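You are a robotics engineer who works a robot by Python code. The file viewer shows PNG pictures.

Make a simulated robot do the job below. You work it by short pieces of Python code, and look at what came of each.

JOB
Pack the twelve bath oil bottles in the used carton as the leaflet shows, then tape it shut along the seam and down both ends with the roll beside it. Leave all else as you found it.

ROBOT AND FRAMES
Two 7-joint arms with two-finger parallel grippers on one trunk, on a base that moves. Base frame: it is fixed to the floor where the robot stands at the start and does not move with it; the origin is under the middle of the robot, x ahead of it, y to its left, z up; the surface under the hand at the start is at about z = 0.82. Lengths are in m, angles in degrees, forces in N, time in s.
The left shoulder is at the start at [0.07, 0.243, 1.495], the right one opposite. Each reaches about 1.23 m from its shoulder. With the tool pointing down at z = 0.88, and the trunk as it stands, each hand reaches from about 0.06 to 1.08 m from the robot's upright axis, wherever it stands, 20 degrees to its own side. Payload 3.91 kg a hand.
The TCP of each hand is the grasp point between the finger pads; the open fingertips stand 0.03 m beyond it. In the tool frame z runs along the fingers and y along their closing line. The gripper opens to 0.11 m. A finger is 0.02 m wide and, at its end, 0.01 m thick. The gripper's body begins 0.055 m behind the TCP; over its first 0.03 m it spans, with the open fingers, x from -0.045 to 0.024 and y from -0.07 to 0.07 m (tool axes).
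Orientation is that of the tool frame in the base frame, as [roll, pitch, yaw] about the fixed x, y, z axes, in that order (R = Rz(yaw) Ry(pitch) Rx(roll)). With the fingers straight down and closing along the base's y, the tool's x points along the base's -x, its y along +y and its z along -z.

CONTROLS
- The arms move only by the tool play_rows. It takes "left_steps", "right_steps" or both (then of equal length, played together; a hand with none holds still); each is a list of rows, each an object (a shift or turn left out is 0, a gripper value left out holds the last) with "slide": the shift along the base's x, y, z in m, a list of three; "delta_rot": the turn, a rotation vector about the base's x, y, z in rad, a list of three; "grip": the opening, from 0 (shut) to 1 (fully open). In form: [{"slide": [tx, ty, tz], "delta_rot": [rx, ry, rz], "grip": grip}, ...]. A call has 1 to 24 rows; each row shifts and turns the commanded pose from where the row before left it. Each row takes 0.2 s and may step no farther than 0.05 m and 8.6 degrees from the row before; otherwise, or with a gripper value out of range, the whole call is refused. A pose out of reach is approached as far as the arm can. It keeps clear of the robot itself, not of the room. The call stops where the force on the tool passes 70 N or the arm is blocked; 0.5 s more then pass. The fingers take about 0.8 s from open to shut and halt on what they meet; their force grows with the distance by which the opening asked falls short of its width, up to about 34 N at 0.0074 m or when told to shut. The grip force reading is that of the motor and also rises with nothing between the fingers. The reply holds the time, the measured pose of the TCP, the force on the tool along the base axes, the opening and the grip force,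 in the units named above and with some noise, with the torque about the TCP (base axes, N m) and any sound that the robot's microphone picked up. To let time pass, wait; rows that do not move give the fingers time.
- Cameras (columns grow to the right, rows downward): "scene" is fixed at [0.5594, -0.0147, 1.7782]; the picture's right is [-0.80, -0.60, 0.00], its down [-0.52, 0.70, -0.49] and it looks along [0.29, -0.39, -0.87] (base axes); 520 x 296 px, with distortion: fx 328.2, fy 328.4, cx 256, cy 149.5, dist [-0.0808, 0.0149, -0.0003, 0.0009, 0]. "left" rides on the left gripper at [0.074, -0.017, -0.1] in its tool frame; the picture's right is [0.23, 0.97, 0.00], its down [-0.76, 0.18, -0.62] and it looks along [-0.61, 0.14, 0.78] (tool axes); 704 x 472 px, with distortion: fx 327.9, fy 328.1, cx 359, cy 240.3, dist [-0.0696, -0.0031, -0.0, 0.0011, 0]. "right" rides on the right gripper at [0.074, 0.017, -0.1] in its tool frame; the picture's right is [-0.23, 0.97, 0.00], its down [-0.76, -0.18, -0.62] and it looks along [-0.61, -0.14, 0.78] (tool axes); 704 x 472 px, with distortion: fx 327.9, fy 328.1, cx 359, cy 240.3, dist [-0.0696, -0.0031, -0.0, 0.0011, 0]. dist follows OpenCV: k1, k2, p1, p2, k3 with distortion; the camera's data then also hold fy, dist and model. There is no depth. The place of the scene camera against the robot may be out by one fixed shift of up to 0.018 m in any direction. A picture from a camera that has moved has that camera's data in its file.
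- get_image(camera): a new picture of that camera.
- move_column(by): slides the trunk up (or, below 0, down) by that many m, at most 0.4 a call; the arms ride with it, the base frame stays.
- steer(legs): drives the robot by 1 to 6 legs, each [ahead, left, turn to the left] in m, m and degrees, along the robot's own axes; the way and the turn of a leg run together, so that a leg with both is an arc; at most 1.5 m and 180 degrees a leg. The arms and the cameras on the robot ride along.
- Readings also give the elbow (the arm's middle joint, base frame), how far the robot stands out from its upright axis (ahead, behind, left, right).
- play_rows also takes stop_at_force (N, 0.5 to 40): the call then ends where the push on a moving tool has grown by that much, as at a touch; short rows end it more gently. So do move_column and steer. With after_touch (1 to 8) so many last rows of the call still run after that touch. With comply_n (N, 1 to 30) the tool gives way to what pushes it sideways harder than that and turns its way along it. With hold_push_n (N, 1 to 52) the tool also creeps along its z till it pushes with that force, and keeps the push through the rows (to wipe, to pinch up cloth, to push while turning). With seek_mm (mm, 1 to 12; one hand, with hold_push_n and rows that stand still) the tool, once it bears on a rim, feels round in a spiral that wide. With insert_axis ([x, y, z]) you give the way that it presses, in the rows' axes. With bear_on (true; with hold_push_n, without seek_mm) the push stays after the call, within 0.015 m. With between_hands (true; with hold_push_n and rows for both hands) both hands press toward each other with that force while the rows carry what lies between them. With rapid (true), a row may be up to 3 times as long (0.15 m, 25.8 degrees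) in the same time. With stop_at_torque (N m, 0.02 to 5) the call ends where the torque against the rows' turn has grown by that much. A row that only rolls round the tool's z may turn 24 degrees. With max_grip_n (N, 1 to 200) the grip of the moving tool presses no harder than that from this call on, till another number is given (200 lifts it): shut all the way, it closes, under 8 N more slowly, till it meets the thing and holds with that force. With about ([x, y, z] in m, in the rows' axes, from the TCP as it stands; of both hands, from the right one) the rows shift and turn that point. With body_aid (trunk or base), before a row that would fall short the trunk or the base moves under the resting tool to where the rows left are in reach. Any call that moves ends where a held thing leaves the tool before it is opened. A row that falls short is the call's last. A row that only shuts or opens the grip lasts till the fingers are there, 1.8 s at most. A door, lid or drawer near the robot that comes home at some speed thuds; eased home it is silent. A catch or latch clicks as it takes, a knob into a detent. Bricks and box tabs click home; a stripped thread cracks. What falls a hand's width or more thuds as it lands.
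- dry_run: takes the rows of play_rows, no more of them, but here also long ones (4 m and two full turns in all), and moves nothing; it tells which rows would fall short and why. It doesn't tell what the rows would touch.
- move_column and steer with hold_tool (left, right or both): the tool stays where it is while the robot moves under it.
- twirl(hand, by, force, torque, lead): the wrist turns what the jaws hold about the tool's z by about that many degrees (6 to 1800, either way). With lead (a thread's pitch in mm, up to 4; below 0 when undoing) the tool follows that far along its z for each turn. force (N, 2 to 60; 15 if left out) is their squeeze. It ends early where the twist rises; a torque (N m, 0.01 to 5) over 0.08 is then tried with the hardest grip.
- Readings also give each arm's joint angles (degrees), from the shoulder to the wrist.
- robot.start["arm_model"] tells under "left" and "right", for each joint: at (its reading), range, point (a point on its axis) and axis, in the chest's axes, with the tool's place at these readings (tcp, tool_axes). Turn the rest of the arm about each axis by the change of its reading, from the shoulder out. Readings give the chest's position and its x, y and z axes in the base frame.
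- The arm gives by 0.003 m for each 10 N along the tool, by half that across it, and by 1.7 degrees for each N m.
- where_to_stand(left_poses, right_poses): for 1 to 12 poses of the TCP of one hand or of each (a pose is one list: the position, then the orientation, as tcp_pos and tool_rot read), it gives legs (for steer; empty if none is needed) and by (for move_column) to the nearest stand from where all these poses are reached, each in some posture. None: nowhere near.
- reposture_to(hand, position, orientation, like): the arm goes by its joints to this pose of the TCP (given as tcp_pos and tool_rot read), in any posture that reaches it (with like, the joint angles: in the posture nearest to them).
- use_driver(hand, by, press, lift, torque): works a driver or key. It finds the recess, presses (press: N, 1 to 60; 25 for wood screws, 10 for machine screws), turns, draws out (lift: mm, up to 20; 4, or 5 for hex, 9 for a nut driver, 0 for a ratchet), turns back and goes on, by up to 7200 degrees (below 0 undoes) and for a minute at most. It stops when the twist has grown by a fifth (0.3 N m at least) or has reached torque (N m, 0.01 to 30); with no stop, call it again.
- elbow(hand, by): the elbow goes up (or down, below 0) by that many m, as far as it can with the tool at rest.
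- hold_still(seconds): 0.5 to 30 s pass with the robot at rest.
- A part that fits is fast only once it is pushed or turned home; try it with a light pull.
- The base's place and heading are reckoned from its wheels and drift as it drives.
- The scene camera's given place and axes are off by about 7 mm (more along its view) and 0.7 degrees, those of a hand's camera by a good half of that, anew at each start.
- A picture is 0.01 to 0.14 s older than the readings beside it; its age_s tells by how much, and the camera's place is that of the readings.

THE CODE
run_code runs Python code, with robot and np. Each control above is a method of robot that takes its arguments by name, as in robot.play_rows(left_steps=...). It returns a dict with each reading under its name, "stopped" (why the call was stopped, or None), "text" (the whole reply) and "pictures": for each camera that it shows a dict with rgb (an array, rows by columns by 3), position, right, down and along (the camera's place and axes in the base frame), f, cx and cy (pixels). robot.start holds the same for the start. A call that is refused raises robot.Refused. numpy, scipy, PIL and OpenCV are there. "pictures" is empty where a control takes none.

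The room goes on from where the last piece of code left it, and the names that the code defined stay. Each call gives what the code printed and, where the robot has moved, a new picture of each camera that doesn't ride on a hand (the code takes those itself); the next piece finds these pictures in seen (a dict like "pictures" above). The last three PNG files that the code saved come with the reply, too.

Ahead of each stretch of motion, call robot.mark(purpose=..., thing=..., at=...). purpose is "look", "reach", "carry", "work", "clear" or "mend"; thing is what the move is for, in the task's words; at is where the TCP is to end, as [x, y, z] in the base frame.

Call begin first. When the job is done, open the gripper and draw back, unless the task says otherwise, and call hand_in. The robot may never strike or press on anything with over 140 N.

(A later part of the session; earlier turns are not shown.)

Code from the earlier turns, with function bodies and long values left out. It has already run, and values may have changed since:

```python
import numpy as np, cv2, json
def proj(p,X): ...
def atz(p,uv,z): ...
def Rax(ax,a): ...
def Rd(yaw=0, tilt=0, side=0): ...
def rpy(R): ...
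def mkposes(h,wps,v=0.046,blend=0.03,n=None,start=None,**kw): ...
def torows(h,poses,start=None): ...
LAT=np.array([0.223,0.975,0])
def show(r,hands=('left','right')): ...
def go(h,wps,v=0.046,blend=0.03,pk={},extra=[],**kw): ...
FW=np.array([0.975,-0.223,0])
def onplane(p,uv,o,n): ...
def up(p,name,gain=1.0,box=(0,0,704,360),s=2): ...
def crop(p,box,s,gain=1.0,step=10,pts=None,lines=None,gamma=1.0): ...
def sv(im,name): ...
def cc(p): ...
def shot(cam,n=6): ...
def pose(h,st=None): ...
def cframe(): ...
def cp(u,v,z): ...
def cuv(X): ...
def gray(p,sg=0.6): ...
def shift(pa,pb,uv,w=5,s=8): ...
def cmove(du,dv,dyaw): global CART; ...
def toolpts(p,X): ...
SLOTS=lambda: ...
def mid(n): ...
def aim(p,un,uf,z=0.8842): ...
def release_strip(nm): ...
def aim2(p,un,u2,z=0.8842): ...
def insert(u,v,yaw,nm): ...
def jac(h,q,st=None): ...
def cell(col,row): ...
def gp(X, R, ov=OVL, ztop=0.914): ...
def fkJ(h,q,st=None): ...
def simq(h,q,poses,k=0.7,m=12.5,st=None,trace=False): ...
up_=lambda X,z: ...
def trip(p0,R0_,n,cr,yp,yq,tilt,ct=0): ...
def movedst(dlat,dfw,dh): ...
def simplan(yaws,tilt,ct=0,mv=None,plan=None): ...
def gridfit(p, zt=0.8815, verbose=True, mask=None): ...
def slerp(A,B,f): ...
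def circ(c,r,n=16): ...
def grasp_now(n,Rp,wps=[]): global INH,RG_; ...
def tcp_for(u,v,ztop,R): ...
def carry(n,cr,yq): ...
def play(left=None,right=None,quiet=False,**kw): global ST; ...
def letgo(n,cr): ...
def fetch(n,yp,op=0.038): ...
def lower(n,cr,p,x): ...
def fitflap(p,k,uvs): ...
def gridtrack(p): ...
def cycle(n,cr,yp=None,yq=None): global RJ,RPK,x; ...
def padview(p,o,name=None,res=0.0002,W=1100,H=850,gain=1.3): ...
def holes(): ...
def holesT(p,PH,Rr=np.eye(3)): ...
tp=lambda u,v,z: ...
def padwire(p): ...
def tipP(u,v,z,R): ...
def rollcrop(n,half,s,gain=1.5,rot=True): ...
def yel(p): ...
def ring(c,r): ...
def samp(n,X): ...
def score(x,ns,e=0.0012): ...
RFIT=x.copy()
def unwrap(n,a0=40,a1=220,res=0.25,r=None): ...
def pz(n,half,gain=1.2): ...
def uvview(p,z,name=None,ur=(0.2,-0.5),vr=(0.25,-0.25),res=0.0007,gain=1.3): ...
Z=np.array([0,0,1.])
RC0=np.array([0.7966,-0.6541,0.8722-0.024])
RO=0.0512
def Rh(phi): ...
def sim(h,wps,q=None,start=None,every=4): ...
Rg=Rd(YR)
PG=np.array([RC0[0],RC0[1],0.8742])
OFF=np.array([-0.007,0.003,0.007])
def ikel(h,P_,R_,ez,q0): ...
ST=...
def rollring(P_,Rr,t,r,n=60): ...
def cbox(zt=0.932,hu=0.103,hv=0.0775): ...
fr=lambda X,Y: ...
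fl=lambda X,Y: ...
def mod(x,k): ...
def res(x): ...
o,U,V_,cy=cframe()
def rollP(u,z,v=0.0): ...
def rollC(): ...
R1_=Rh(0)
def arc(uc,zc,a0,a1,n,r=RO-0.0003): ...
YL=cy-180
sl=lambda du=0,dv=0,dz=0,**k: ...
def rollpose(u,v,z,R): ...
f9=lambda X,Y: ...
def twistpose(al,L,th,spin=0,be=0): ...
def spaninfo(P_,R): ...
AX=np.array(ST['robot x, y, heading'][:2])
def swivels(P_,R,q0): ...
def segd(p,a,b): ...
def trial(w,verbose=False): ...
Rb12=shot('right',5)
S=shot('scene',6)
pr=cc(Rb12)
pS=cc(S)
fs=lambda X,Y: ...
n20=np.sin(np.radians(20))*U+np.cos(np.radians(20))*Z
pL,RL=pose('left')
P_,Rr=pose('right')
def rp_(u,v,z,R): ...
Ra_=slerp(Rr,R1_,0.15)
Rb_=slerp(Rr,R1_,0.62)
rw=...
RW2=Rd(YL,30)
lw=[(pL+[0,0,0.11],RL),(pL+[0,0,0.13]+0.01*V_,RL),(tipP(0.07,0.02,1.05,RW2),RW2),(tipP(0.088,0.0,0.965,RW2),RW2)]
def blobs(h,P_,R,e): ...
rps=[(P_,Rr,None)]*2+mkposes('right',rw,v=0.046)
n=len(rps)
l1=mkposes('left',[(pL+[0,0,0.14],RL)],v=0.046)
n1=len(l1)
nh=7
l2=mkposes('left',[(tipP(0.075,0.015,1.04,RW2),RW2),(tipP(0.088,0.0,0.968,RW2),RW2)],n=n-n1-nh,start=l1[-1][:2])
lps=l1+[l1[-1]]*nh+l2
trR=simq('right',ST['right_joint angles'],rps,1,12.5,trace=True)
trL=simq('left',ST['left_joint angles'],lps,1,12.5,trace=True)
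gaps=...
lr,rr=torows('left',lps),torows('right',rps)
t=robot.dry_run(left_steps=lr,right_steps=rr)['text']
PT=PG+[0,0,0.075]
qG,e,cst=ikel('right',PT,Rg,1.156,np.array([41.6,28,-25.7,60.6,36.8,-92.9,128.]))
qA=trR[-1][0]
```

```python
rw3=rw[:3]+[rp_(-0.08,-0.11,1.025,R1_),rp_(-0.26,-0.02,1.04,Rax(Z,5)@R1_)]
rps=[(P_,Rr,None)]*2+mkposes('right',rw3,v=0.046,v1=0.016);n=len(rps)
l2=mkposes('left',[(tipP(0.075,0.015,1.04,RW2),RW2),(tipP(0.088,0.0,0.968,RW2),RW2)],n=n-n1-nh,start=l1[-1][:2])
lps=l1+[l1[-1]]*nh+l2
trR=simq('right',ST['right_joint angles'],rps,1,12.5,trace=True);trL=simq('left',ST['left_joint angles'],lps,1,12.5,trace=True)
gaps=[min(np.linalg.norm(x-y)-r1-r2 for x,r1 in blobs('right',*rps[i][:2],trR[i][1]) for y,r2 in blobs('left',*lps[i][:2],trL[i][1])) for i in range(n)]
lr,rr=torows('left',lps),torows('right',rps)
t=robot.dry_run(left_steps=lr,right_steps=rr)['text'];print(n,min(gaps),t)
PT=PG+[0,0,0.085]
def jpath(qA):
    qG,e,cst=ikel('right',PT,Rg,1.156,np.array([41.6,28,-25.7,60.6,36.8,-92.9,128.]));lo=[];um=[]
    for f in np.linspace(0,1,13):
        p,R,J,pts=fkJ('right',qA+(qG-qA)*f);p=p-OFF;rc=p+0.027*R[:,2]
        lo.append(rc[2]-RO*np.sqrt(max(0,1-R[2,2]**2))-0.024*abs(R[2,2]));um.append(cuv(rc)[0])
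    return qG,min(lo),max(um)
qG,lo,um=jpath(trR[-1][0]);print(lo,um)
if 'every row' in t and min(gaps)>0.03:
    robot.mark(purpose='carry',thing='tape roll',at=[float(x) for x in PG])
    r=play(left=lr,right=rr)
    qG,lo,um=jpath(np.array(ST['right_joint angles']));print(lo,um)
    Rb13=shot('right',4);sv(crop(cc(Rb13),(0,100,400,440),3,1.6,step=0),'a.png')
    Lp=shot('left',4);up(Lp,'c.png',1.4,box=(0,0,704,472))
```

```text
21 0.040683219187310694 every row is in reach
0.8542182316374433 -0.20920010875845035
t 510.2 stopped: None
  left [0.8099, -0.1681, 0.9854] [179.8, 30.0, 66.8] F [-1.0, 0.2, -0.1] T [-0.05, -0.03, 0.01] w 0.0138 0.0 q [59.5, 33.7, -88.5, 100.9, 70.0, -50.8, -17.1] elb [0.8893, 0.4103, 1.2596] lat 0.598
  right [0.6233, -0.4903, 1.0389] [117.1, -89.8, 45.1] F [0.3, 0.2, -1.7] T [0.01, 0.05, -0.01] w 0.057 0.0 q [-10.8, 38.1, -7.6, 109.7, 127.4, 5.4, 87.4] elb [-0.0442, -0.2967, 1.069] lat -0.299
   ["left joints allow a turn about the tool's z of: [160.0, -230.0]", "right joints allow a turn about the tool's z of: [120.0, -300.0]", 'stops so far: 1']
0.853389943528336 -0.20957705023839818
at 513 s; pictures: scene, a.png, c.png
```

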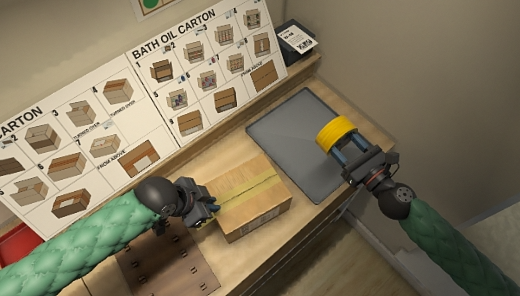

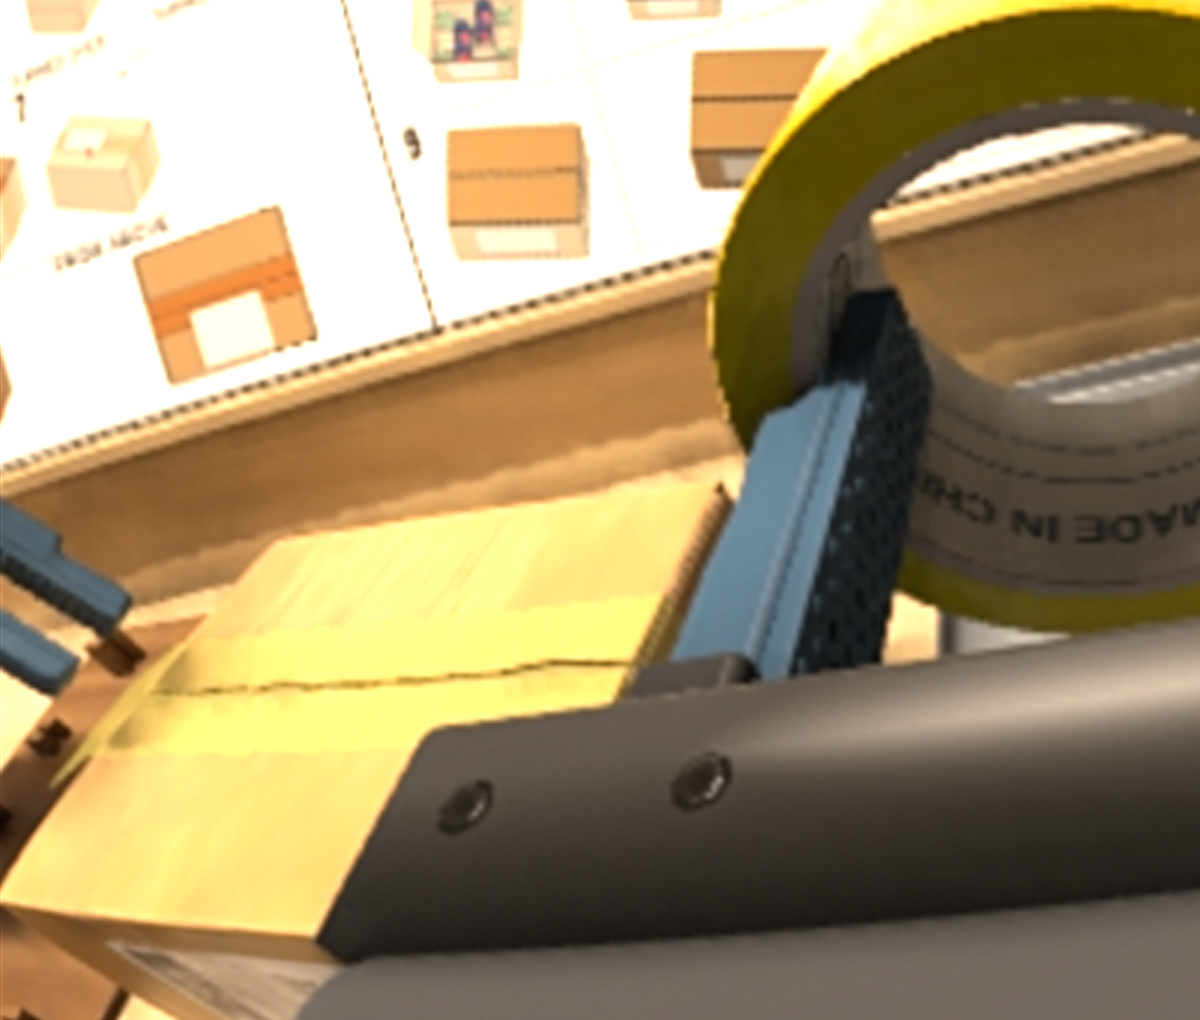

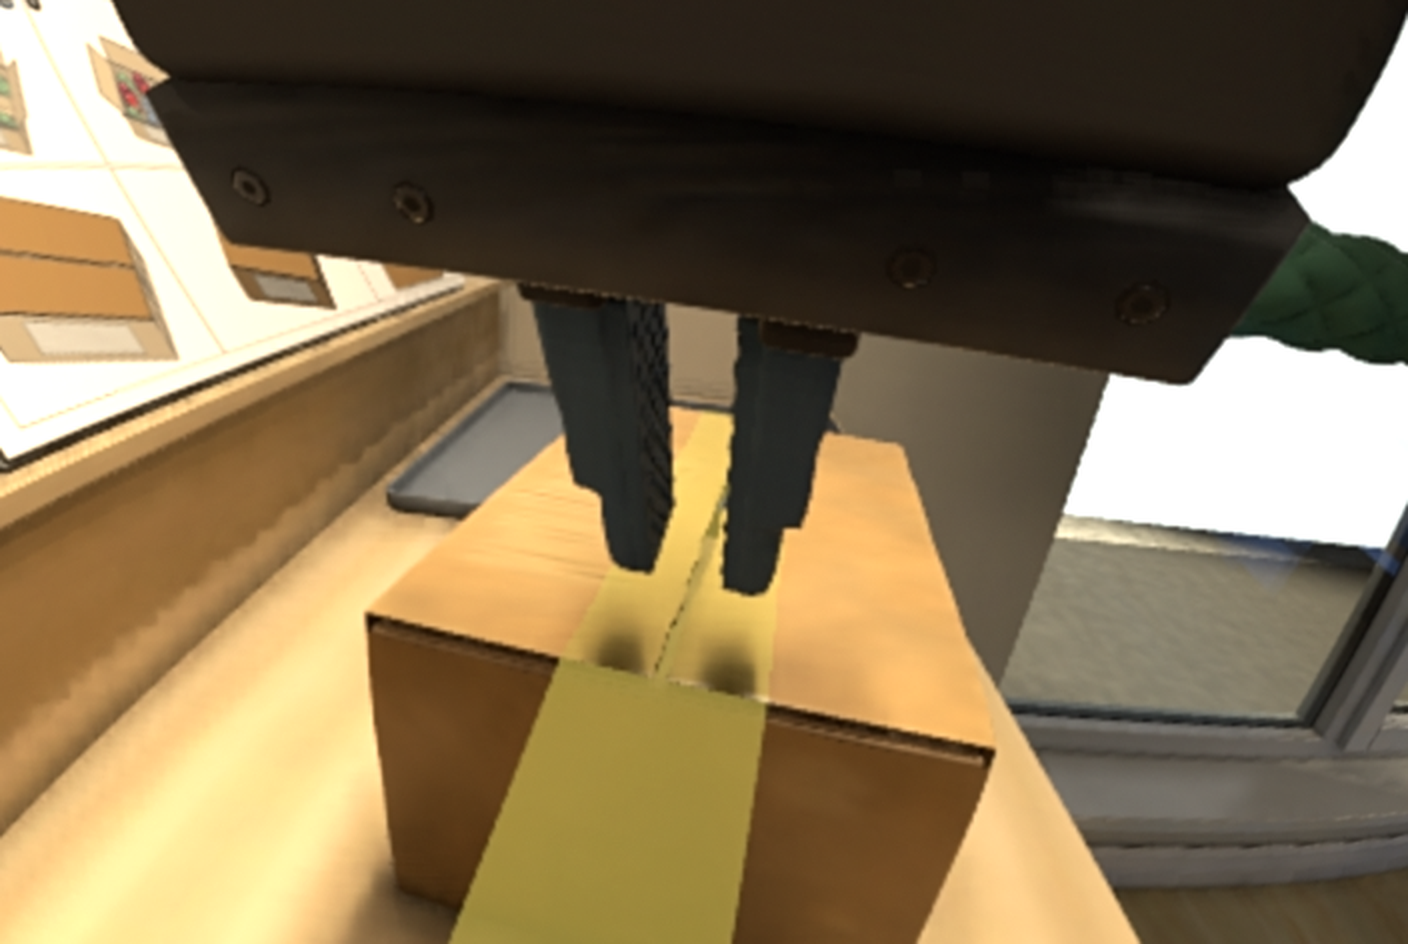

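```python
r=robot.reposture_to(hand='right',position=[float(x) for x in PT],orientation=[float(x) for x in rpy(Rg)],like=[float(x) for x in qG]);ST=r;show(r,['right'])
if not r['stopped']:
    r=go('right',[(PG+[0,0,0.007],Rg)],v=0.03)
    r=play(right=[{'slide':[0,0,-0.0025]}]*4,stop_at_force=4)
Rb14=shot('right',3);sv(crop(cc(Rb14),(100,60,620,440),2.5,1.5,step=0,lines=[circ(RFIT[:3],RO,48)])[::-1,::-1].copy(),'a.png')
```

```text
t 519.3 stopped: None
  right [0.7974, -0.6554, 0.9565] [-179.9, -0.1, 27.6] F [-0.5, 0.2, -2.3] T [0.0, 0.0, 0.0] w 0.057 0.1 q [41.7, 26.8, -23.5, 59.3, 35.2, -93.3, 126.6] elb [0.3465, -0.4103, 1.1566] lat -0.323
   ['stops so far: 1']
t 521.7 stopped: None
  right [0.7961, -0.6554, 0.8835] [-179.9, -0.2, 27.6] F [0.6, -0.2, -2.3] T [0.0, 0.01, 0.01] w 0.057 0.1 q [41.2, 24.2, -23.8, 51.4, 33.4, -86.2, 123.9] elb [0.3602, -0.3962, 1.1457] lat -0.306
   ["right joints allow a turn about the tool's z of: [70.0, -300.0]", 'stops so far: 1']
t 523.6 stopped: stopped in row 4 (right hand): the force on the tool changed by as much as was asked; the commanded pose now lies on the row's line, as far along as the tool got
  right [0.7972, -0.6547, 0.8773] [-179.8, 0.0, 27.8] F [0.4, -0.2, -1.6] T [0.01, 0.01, -0.02] w 0.057 0.0 q [41.3, 23.9, -23.9, 50.4, 33.1, -85.7, 123.6] elb [0.361, -0.3898, 1.1428] lat -0.300
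   ["right joints allow a turn about the tool's z of: [70.0, -300.0]", 'stops so far: 1', "stopped in row 4 (right hand): the force on the tool changed by as much as was asked; the commanded pose now lies on the row's line, as far along as the tool got"]
at 525 s; pictures: scene, a.png
```

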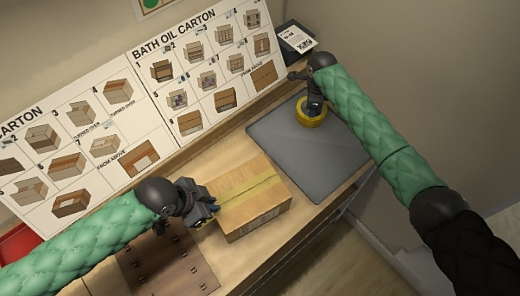

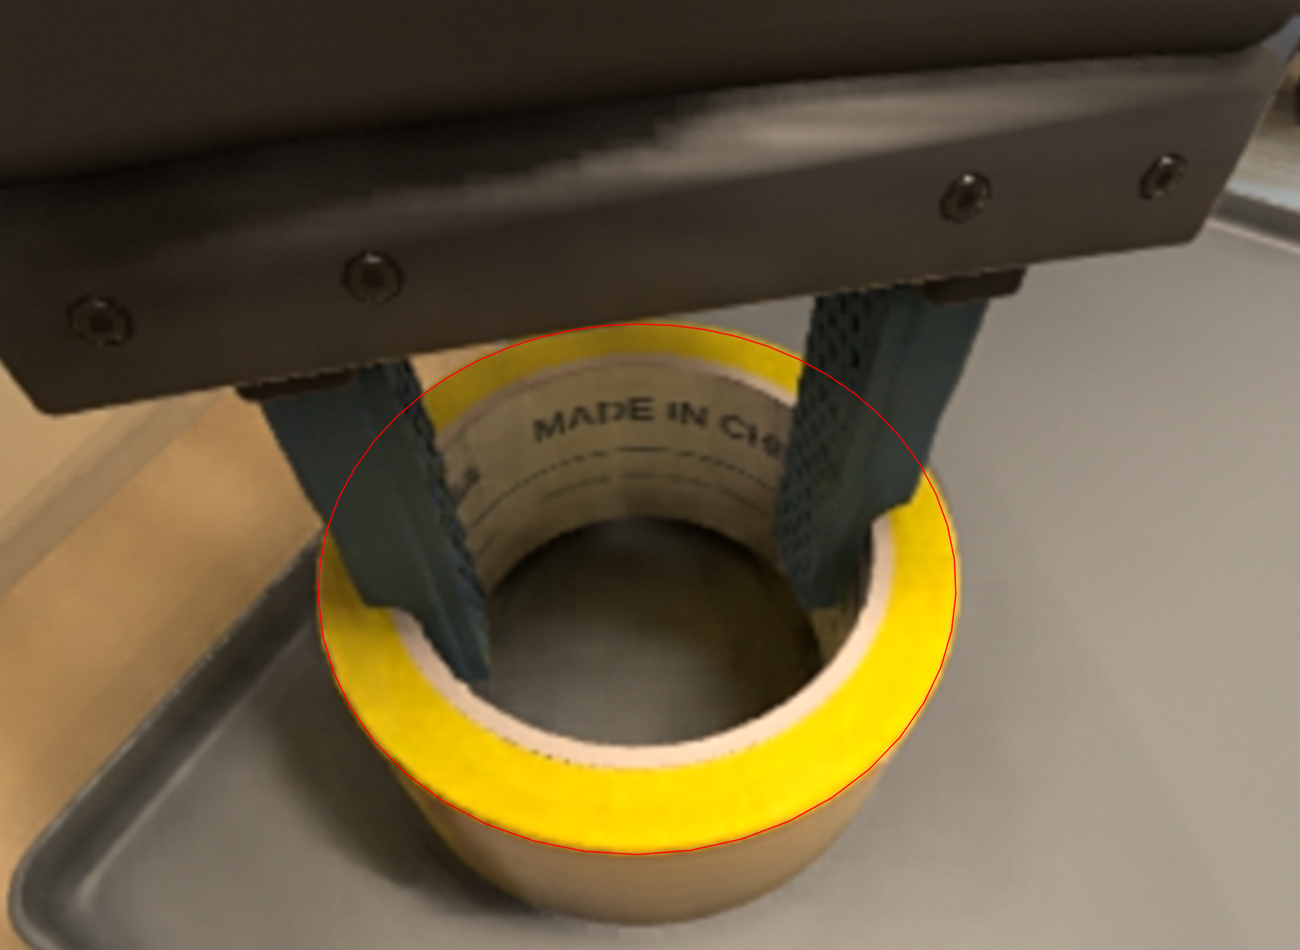

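```python
YS=cy-90
RE=Rd(YS,0,30);print(cuv(RE[:,2]+o).round(2))
p0,R0_=pose('right')
w=[(p0+[0,0,0.055],R0_,0.03),(tipP(-0.24,0.08,0.95,slerp(R0_,RE,0.6)),slerp(R0_,RE,0.6),0.0),(tipP(-0.135,0,0.945,RE),RE,0.0)]
q,_=sim('right',w)
robot.mark(purpose='clear',thing='tape roll',at=[float(x) for x in w[0][0]])
r=play(right=[{'grip':0.04/0.11}],quiet=True)
robot.mark(purpose='reach',thing='tape on the right end of the carton',at=[float(x) for x in w[-1][0]])
r=go('right',w)
Rb15=shot('right',8);up(Rb15,'a.png',1.6,box=(0,0,704,472))
```

```text
[ 0.5   0.   -0.87]
   0 [ 41  24 -24  51  33 -87 124] elb [ 0.36 -0.4   1.14] lat -0.305
   4 [ 36  29 -23  68  40 -90 110] elb [ 0.3  -0.41  1.13] lat -0.331
   8 [ 30  34 -24  79  50 -87  86] elb [ 0.24 -0.42  1.12] lat -0.352
   12 [ 27  37 -25  87  61 -85  60] elb [ 0.2  -0.42  1.12] lat -0.368
   16 [ 24  39 -28  92  69 -85  34] elb [ 0.18 -0.42  1.12] lat -0.371
   20 [ 24  39 -30  94  73 -86  19] elb [ 0.17 -0.42  1.11] lat -0.371
   20 [ 24  39 -30  94  73 -86  19] elb [ 0.17 -0.42  1.11] lat -0.371
t 533.3 stopped: None
  right [0.7121, -0.4008, 0.9725] [149.9, -0.1, 157.1] F [0.5, 0.2, -0.5] T [0.02, 0.01, 0.0] w 0.0001 26.3 q [23.6, 38.5, -29.7, 94.1, 72.5, -86.5, 19.2] elb [0.1729, -0.4201, 1.1093] lat -0.371
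   ["right joints allow a turn about the tool's z of: [170.0, -190.0]", 'stops so far: 1']
at 533 s; pictures: scene, a.png
```

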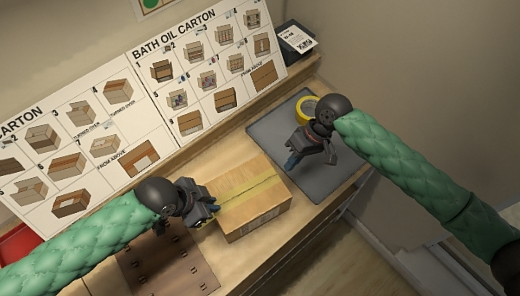

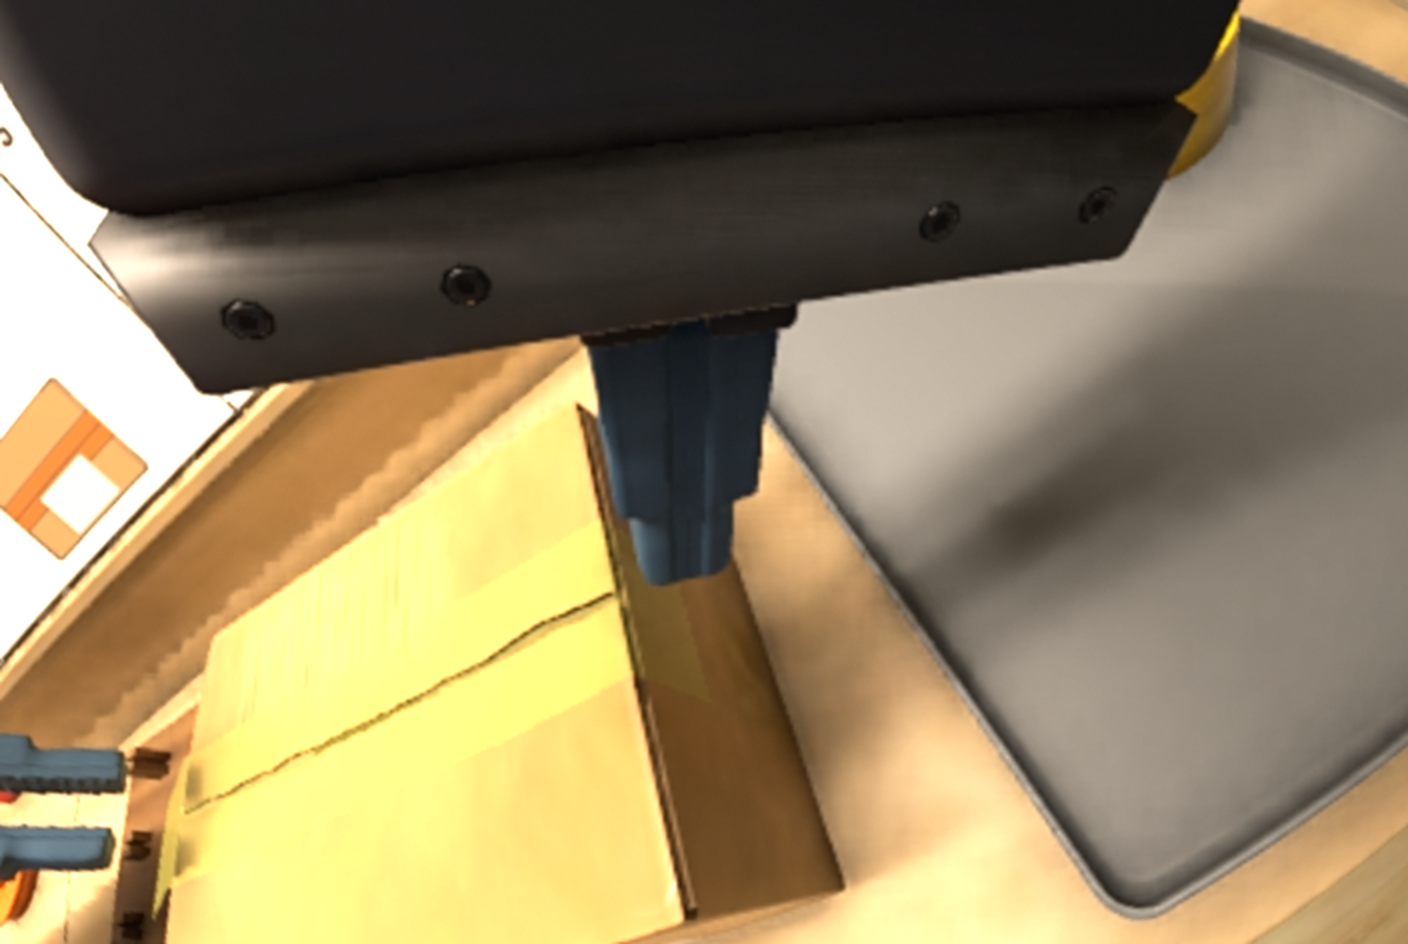

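```python
pr=cc(Rb15);fu=lambda X,Y:(703-(X-0.5)/2,471-(Y-0.5)/2)
print('top corners',cuv(atz(pr,[fu(578,405),fu(682,918)],0.931)).round(4),'tape edge',cuv(atz(pr,[fu(602,520),fu(636,676)],0.933)).round(4))
print('bottom',cuv(atz(pr,[fu(844,888),fu(738,568)],0.8215)).round(4))
print('tape end',cuv(onplane(pr,[fu(710,699),fu(680,590)],cp(-0.1025,0,0),U)).round(4))
Lp=shot('left',6);pl=cc(Lp)
print('left',cuv(atz(pl,[fu(367,613),fu(994,749)],0.931)).round(4),cuv(atz(pl,[fu(560,660),fu(768,703)],0.933)).round(4))
def wallview(p,side,uw,gain=2.0,res=0.00025):
    vs=np.arange(-0.085,0.085,res)*(1 if side<0 else -1);zs=np.arange(0.945,0.812,-res)
    vv,zz=np.meshgrid(vs,zs);X=o+uw*U+vv.reshape(-1,1)*V_+zz.reshape(-1,1)*Z
    m=proj(p,X).astype(np.float32)
    im=cv2.remap(p['avg'].astype(np.float32),m[:,0].reshape(vv.shape),m[:,1].reshape(vv.shape),cv2.INTER_CUBIC)
    im=np.clip(im*gain,0,255).astype(np.uint8).copy()
    for z in np.arange(0.83,0.945,0.01):
        y=int((0.945-z)/res);cv2.line(im,(0,y),(12,y),(0,255,255),1);cv2.putText(im,'%.2f'%z,(14,y+4),0,0.4,(0,255,255),1)
    return im
sv(wallview(pr,-1,-0.1025),'a.png')
```

```text
top corners [[-0.1038  0.0759  0.931 ]
 [-0.1054 -0.0717  0.931 ]] tape edge [[-0.1059  0.027   0.933 ]
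 [-0.1071 -0.0201  0.933 ]]
bottom [[-0.1051 -0.0723  0.8215]
 [-0.1038  0.0537  0.8215]]
tape end [[-0.1025 -0.0155  0.8832]
 [-0.1025  0.0221  0.8847]]
left [[ 0.1028  0.0744  0.931 ]
 [ 0.1003 -0.0721  0.931 ]] [[ 0.1048  0.0239  0.933 ]
 [ 0.1032 -0.0229  0.933 ]]
at 533 s; pictures: a.png
```

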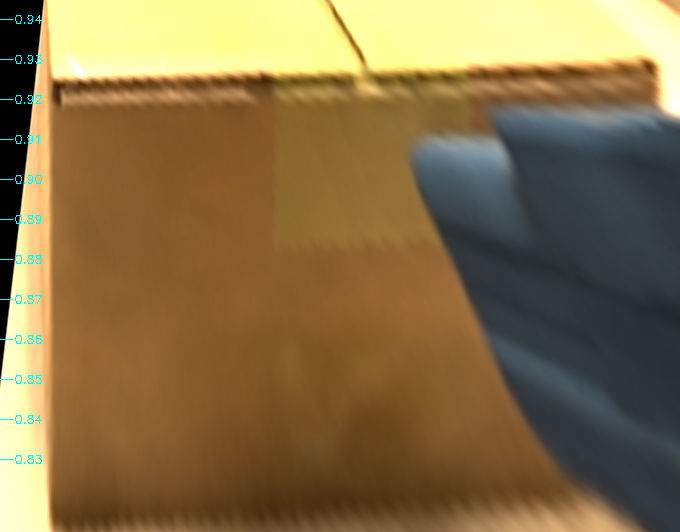

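```python
pL,RL=pose('left');print(cuv(pL+0.03*RL[:,2]))
Lpts=[(0.087,0.956),(0.086,0.952),(0.085,0.947),(0.084,0.942),(0.084,0.937),(0.084,0.934),(0.088,0.934),(0.093,0.9335),(0.098,0.9305),(0.103,0.9275),(0.1065,0.924),(0.106,0.919),(0.106,0.914)]
Rpts=[(-0.127,0.948),(-0.112,0.951),(-0.097,0.949),(-0.089,0.943),(-0.0865,0.937),(-0.0865,0.934),(-0.0905,0.934),(-0.0955,0.9335),(-0.1005,0.9305),(-0.1055,0.9275),(-0.109,0.924),(-0.1085,0.919),(-0.1085,0.914)]
lp=[(tipP(u,0.0005,z,RW2),RW2,None) for u,z in Lpts];rp=[(tipP(u,0.002,z,RE),RE,None) for u,z in Rpts]
robot.mark(purpose='work',thing='tape down both ends of the carton',at=[float(x) for x in tipP(0.106,0,0.862,RW2)])
r=play(left=torows('left',lp),right=torows('right',rp))
for h in('left','right'):
    P_,R=pose(h);F=np.array(r[h+'_wrist_force']);print(h,cuv(P_+0.03*R[:,2]).round(4),'Fu %.1f'%(F@U))
Lp=shot('left',4);up(Lp,'c.png',1.5,box=(0,0,704,472))
```

```text
[ 0.0873 -0.0009  0.9586]
t 537.1 stopped: None
  left [0.8187, -0.153, 0.9439] [179.7, 29.9, 66.8] F [0.9, 0.5, 0.4] T [0.02, 0.0, -0.01] w 0.0138 0.0 q [56.9, 33.7, -88.9, 97.5, 70.0, -48.4, -20.7] elb [0.8761, 0.4191, 1.2383] lat 0.604
  right [0.728, -0.3749, 0.9585] [148.3, 0.6, 157.2] F [0.3, 16.7, 50.1] T [0.82, -0.22, 0.06] w 0.0001 26.3 q [23.7, 36.1, -30.6, 92.3, 72.1, -84.8, 18.3] elb [0.1879, -0.4027, 1.1015] lat -0.351
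   ["left joints allow a turn about the tool's z of: [160.0, -230.0]", "right joints allow a turn about the tool's z of: [180.0, -190.0]", 'stops so far: 1']
left [0.1056 0.0008 0.9182] Fu 0.8
right [-0.1037  0.005   0.934 ] Fu 15.5
at 537 s; pictures: scene, c.png
```

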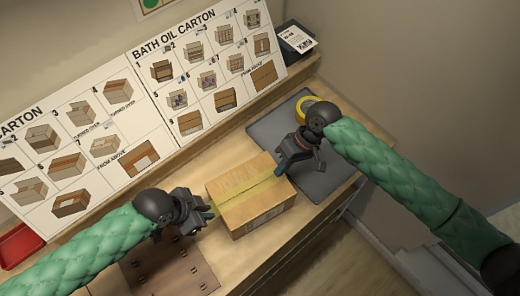

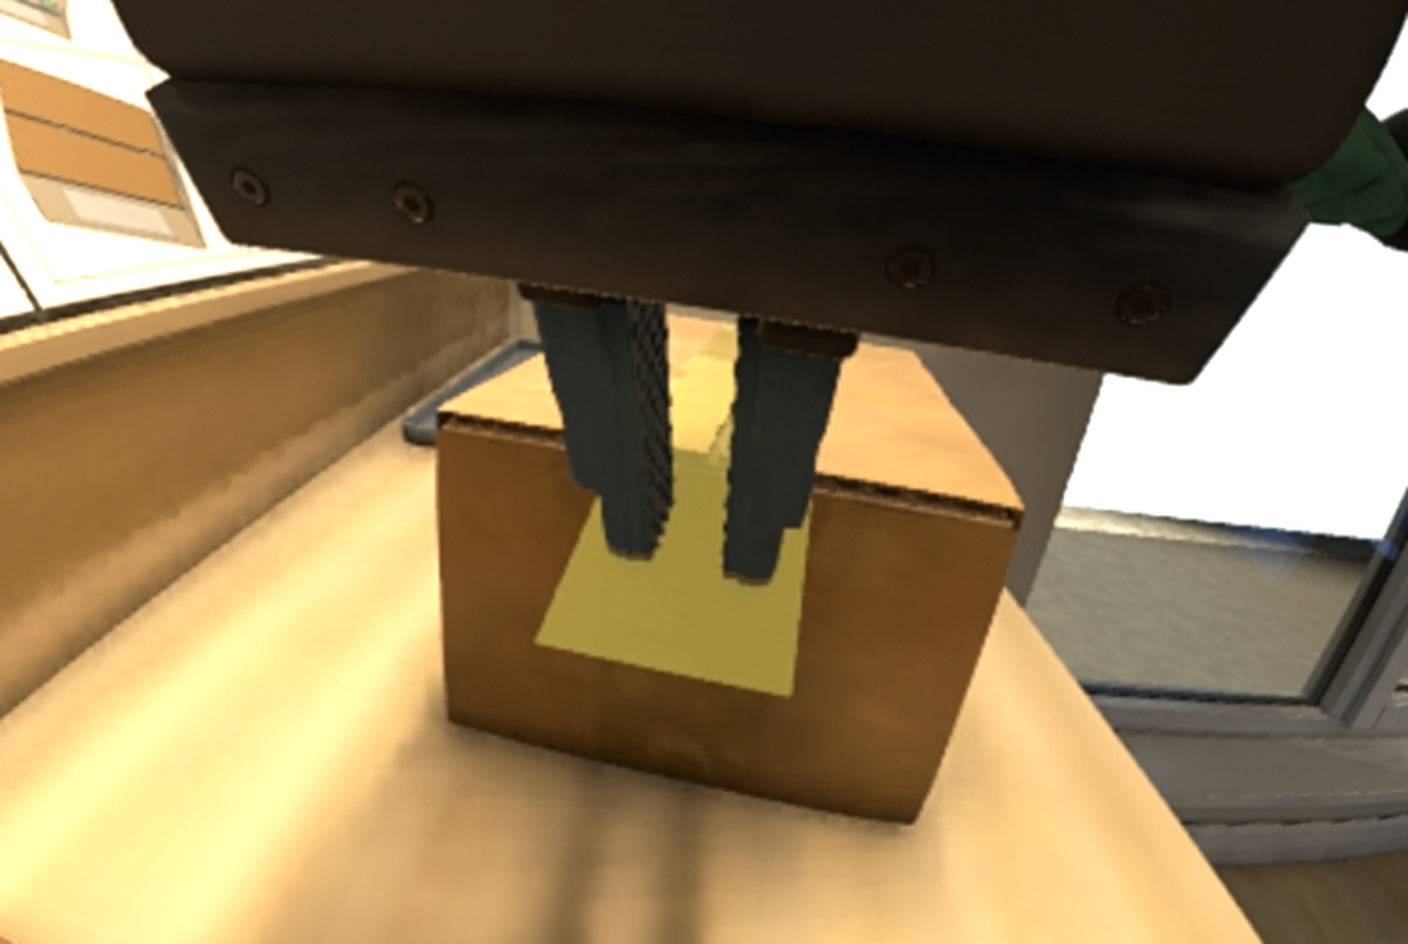

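```python
robot.mark(purpose='mend',thing='carton (take the right hand off its top)',at=[float(x) for x in tipP(-0.108,0.002,0.948,RE)])
r=play(right=[sl(0.003,0,0.012),sl(0.001,0,0.014),sl(-0.004,0,0.008)])
P_,R=pose('right');print(cuv(P_+0.03*R[:,2]).round(4))
Rb16=shot('right',6);up(Rb16,'a.png',1.3,box=(0,0,704,472))
Lp=shot('left',6);up(Lp,'c.png',1.5,box=(0,0,704,472))
S=shot('scene',6);sv(crop(S,(170,130,335,270),7,1.1,step=0),'b.png')
```

```text
t 538.9 stopped: None
  right [0.7251, -0.3774, 0.9724] [150.0, 0.2, 156.8] F [0.2, 0.2, -0.5] T [0.0, 0.0, 0.02] w 0.0001 26.6 q [24.0, 37.1, -30.7, 95.0, 71.0, -86.1, 21.0] elb [0.1816, -0.4086, 1.1076] lat -0.358
   ["right joints allow a turn about the tool's z of: [170.0, -190.0]", 'stops so far: 1']
[-0.1077  0.0033  0.9468]
at 539 s; pictures: scene, a.png, c.png, b.png
```

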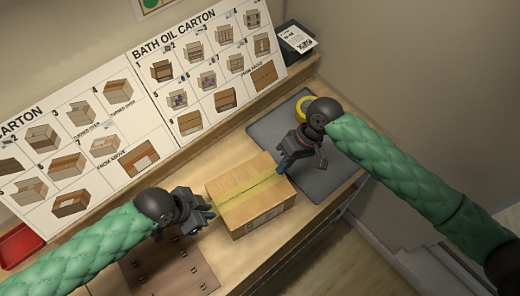

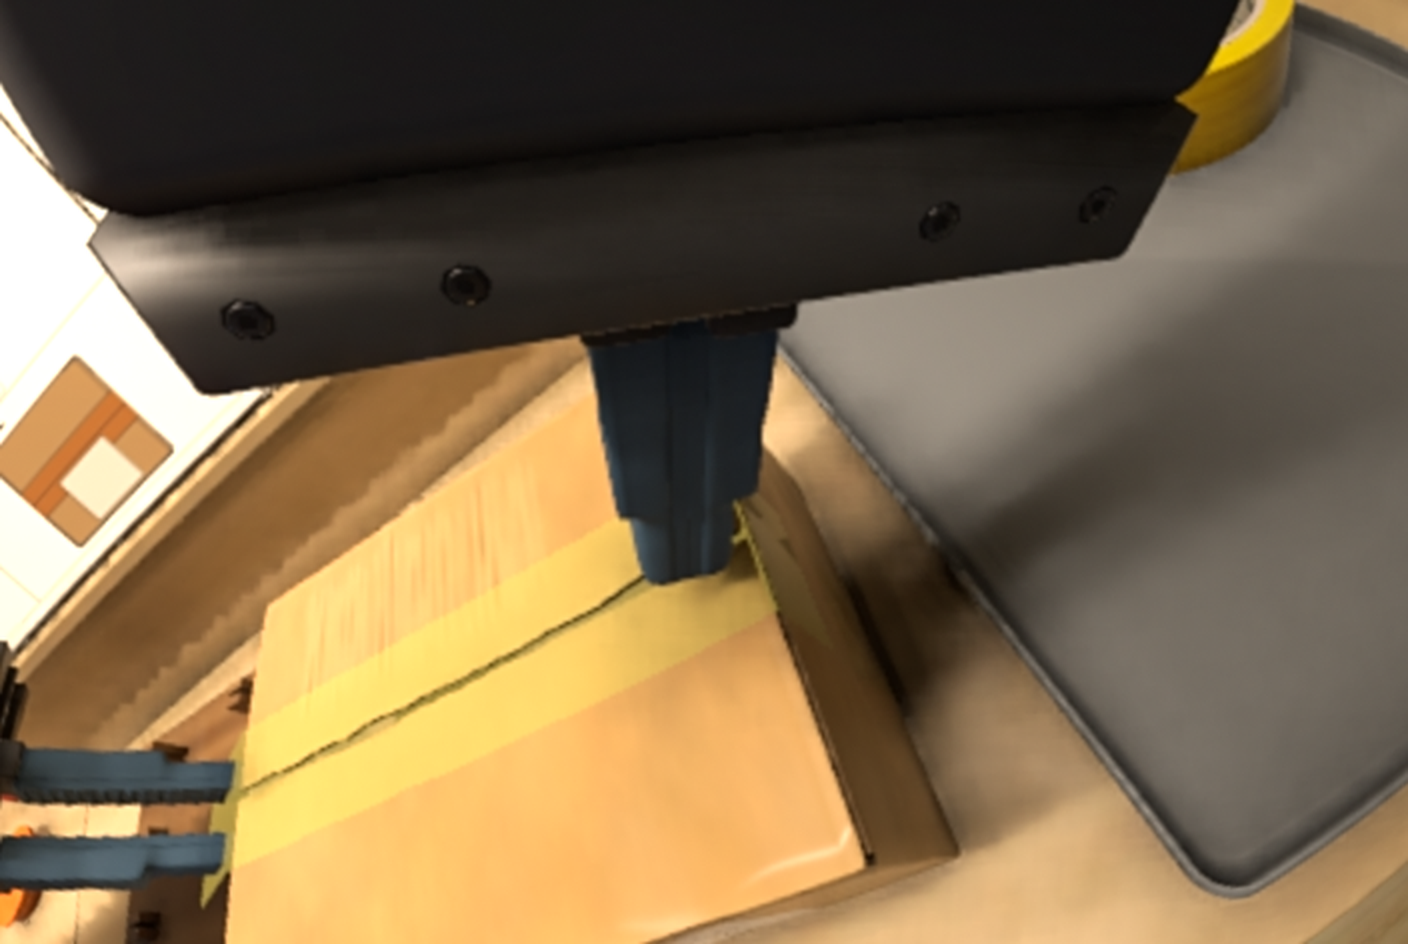

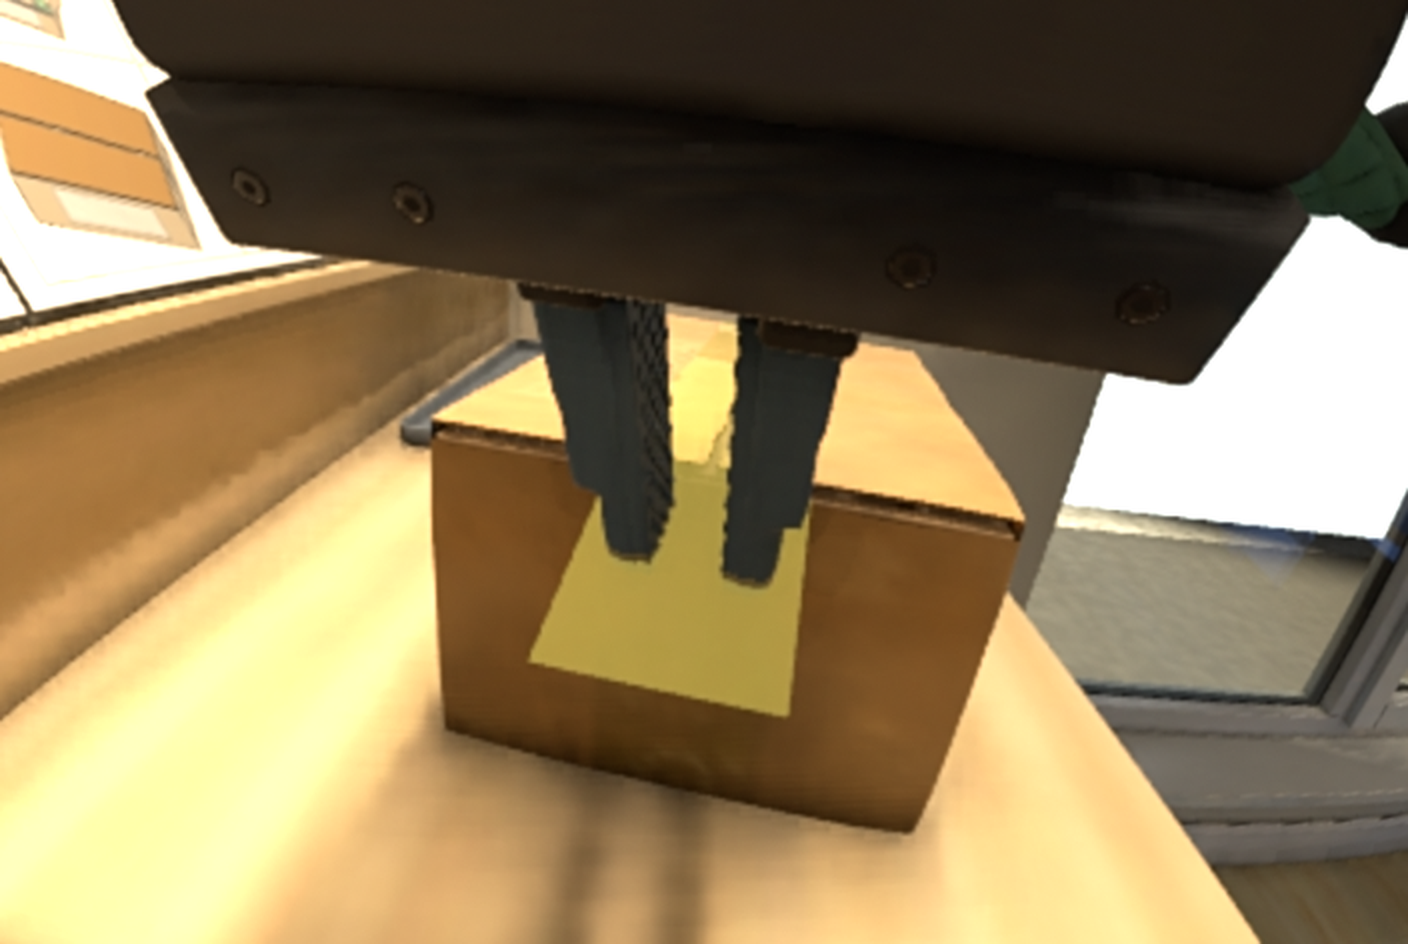

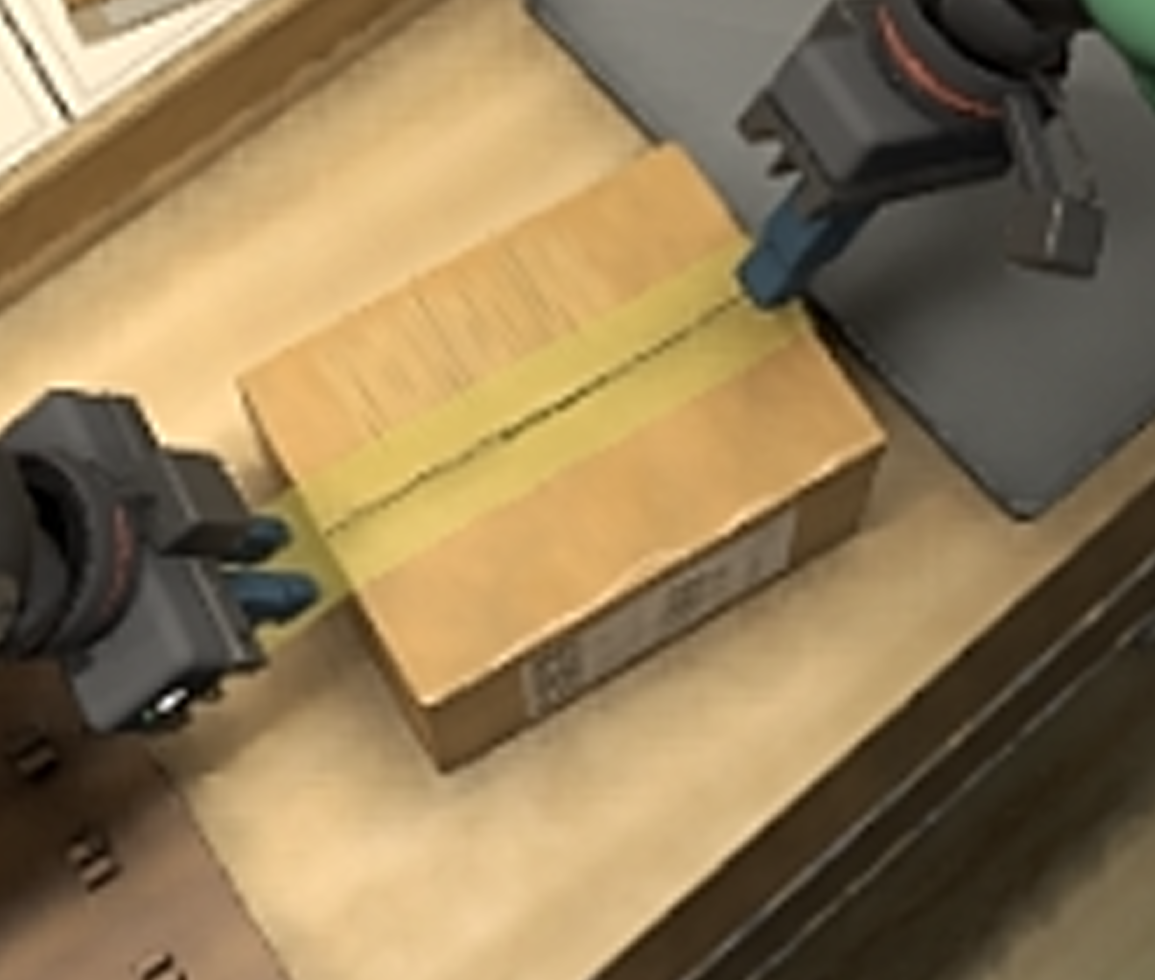

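```python
pr=cc(Rb16);pl=cc(Lp);pS=cc(S)
print('R top',cuv(atz(pr,[fu(864,866),fu(268,604)],0.931)).round(4),'tape',cuv(atz(pr,[fu(777,610),fu(236,867),fu(243,795)],0.933)).round(4),'bottom',cuv(atz(pr,[fu(958,853)],0.8215)).round(4))
print('L top',cuv(atz(pl,[fu(433,421),fu(1025,522)],0.931)).round(4),'bottom',cuv(atz(pl,[fu(445,729),fu(912,832)],0.8215)).round(4))
fs2=lambda X,Y:(170+X/7,130+Y/7)
print('S top',cuv(atz(pS,[fs2(238,378),fs2(427,706),fs2(886,437),fs2(674,142)],0.931)).round(4))
```

```text
R top [[-0.1205 -0.0684  0.931 ]
 [ 0.0832  0.0779  0.931 ]] tape [[-0.121  -0.0157  0.933 ]
 [ 0.0773 -0.0219  0.933 ]
 [ 0.078   0.0011  0.933 ]] bottom [[-0.1203 -0.0681  0.8215]]
L top [[ 0.0892  0.0743  0.931 ]
 [ 0.0857 -0.0725  0.931 ]] bottom [[ 0.0854  0.078   0.8215]
 [ 0.0808 -0.074   0.8215]]
S top [[ 0.0855  0.0772  0.931 ]
 [ 0.0818 -0.0739  0.931 ]
 [-0.1211 -0.0691  0.931 ]
 [-0.1164  0.0832  0.931 ]]
at 539 s; pictures: none, as the robot has not moved
```

```python
cmove(-0.0172,0.004,1.4);o,U,V_,cy=cframe()
YL=cy-180;YS=cy-90;RW2=Rd(YL,30);RE=Rd(YS,0,30)
def tips():
    for h in('left','right'):
        P_,R=pose(h);F=np.array(ST[h+'_wrist_force']);print(h,cuv(P_+0.03*R[:,2]).round(4),'Fu %.1f Fz %.1f'%(F@U,F[2]))
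tips()
Lpts=[(0.122,0.918),(0.120,0.919),(0.118,0.920),(0.116,0.920),(0.114,0.920),(0.112,0.920),(0.1105,0.920)]
Rpts=[(-0.098,0.947),(-0.112,0.946),(-0.121,0.938),(-0.121,0.927),(-0.117,0.921),(-0.113,0.920),(-0.1105,0.920)]
lp=[(tipP(u,-0.0005,z,RW2),RW2,None) for u,z in Lpts];rp=[(tipP(u,0.001,z,RE),RE,None) for u,z in Rpts]
robot.mark(purpose='work',thing='tape down both ends of the carton',at=[float(x) for x in tipP(0.107,0,0.862,RW2)])
r=play(left=torows('left',lp),right=torows('right',rp),quiet=True);tips()
r=play(left=[sl(-0.001)]*5,right=[sl(0.001)]*5,stop_at_force=9,quiet=True);print(r['stopped']);tips()
Lp=shot('left',4);up(Lp,'c.png',1.5,box=(0,0,704,472))
Rb17=shot('right',4);up(Rb17,'a.png',1.5,box=(0,0,704,472))
```

```text
left [0.1204 0.0004 0.9183] Fu 0.0 Fz 0.0
right [-0.0905 -0.0029  0.9468] Fu 0.3 Fz -0.5
left [ 0.1116 -0.002   0.9177] Fu 3.1 Fz 1.2
right [-0.1126  0.0007  0.9205] Fu -1.1 Fz 0.3
stopped in row 5 (left hand): the force on the tool changed by as much as was asked; the commanded pose now lies on the row's line, as far along as the tool got
left [ 0.1106 -0.      0.9175] Fu 1.6 Fz -0.7
right [-0.1124  0.0004  0.921 ] Fu -4.9 Fz 0.8
at 543 s; pictures: scene, c.png, a.png
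```

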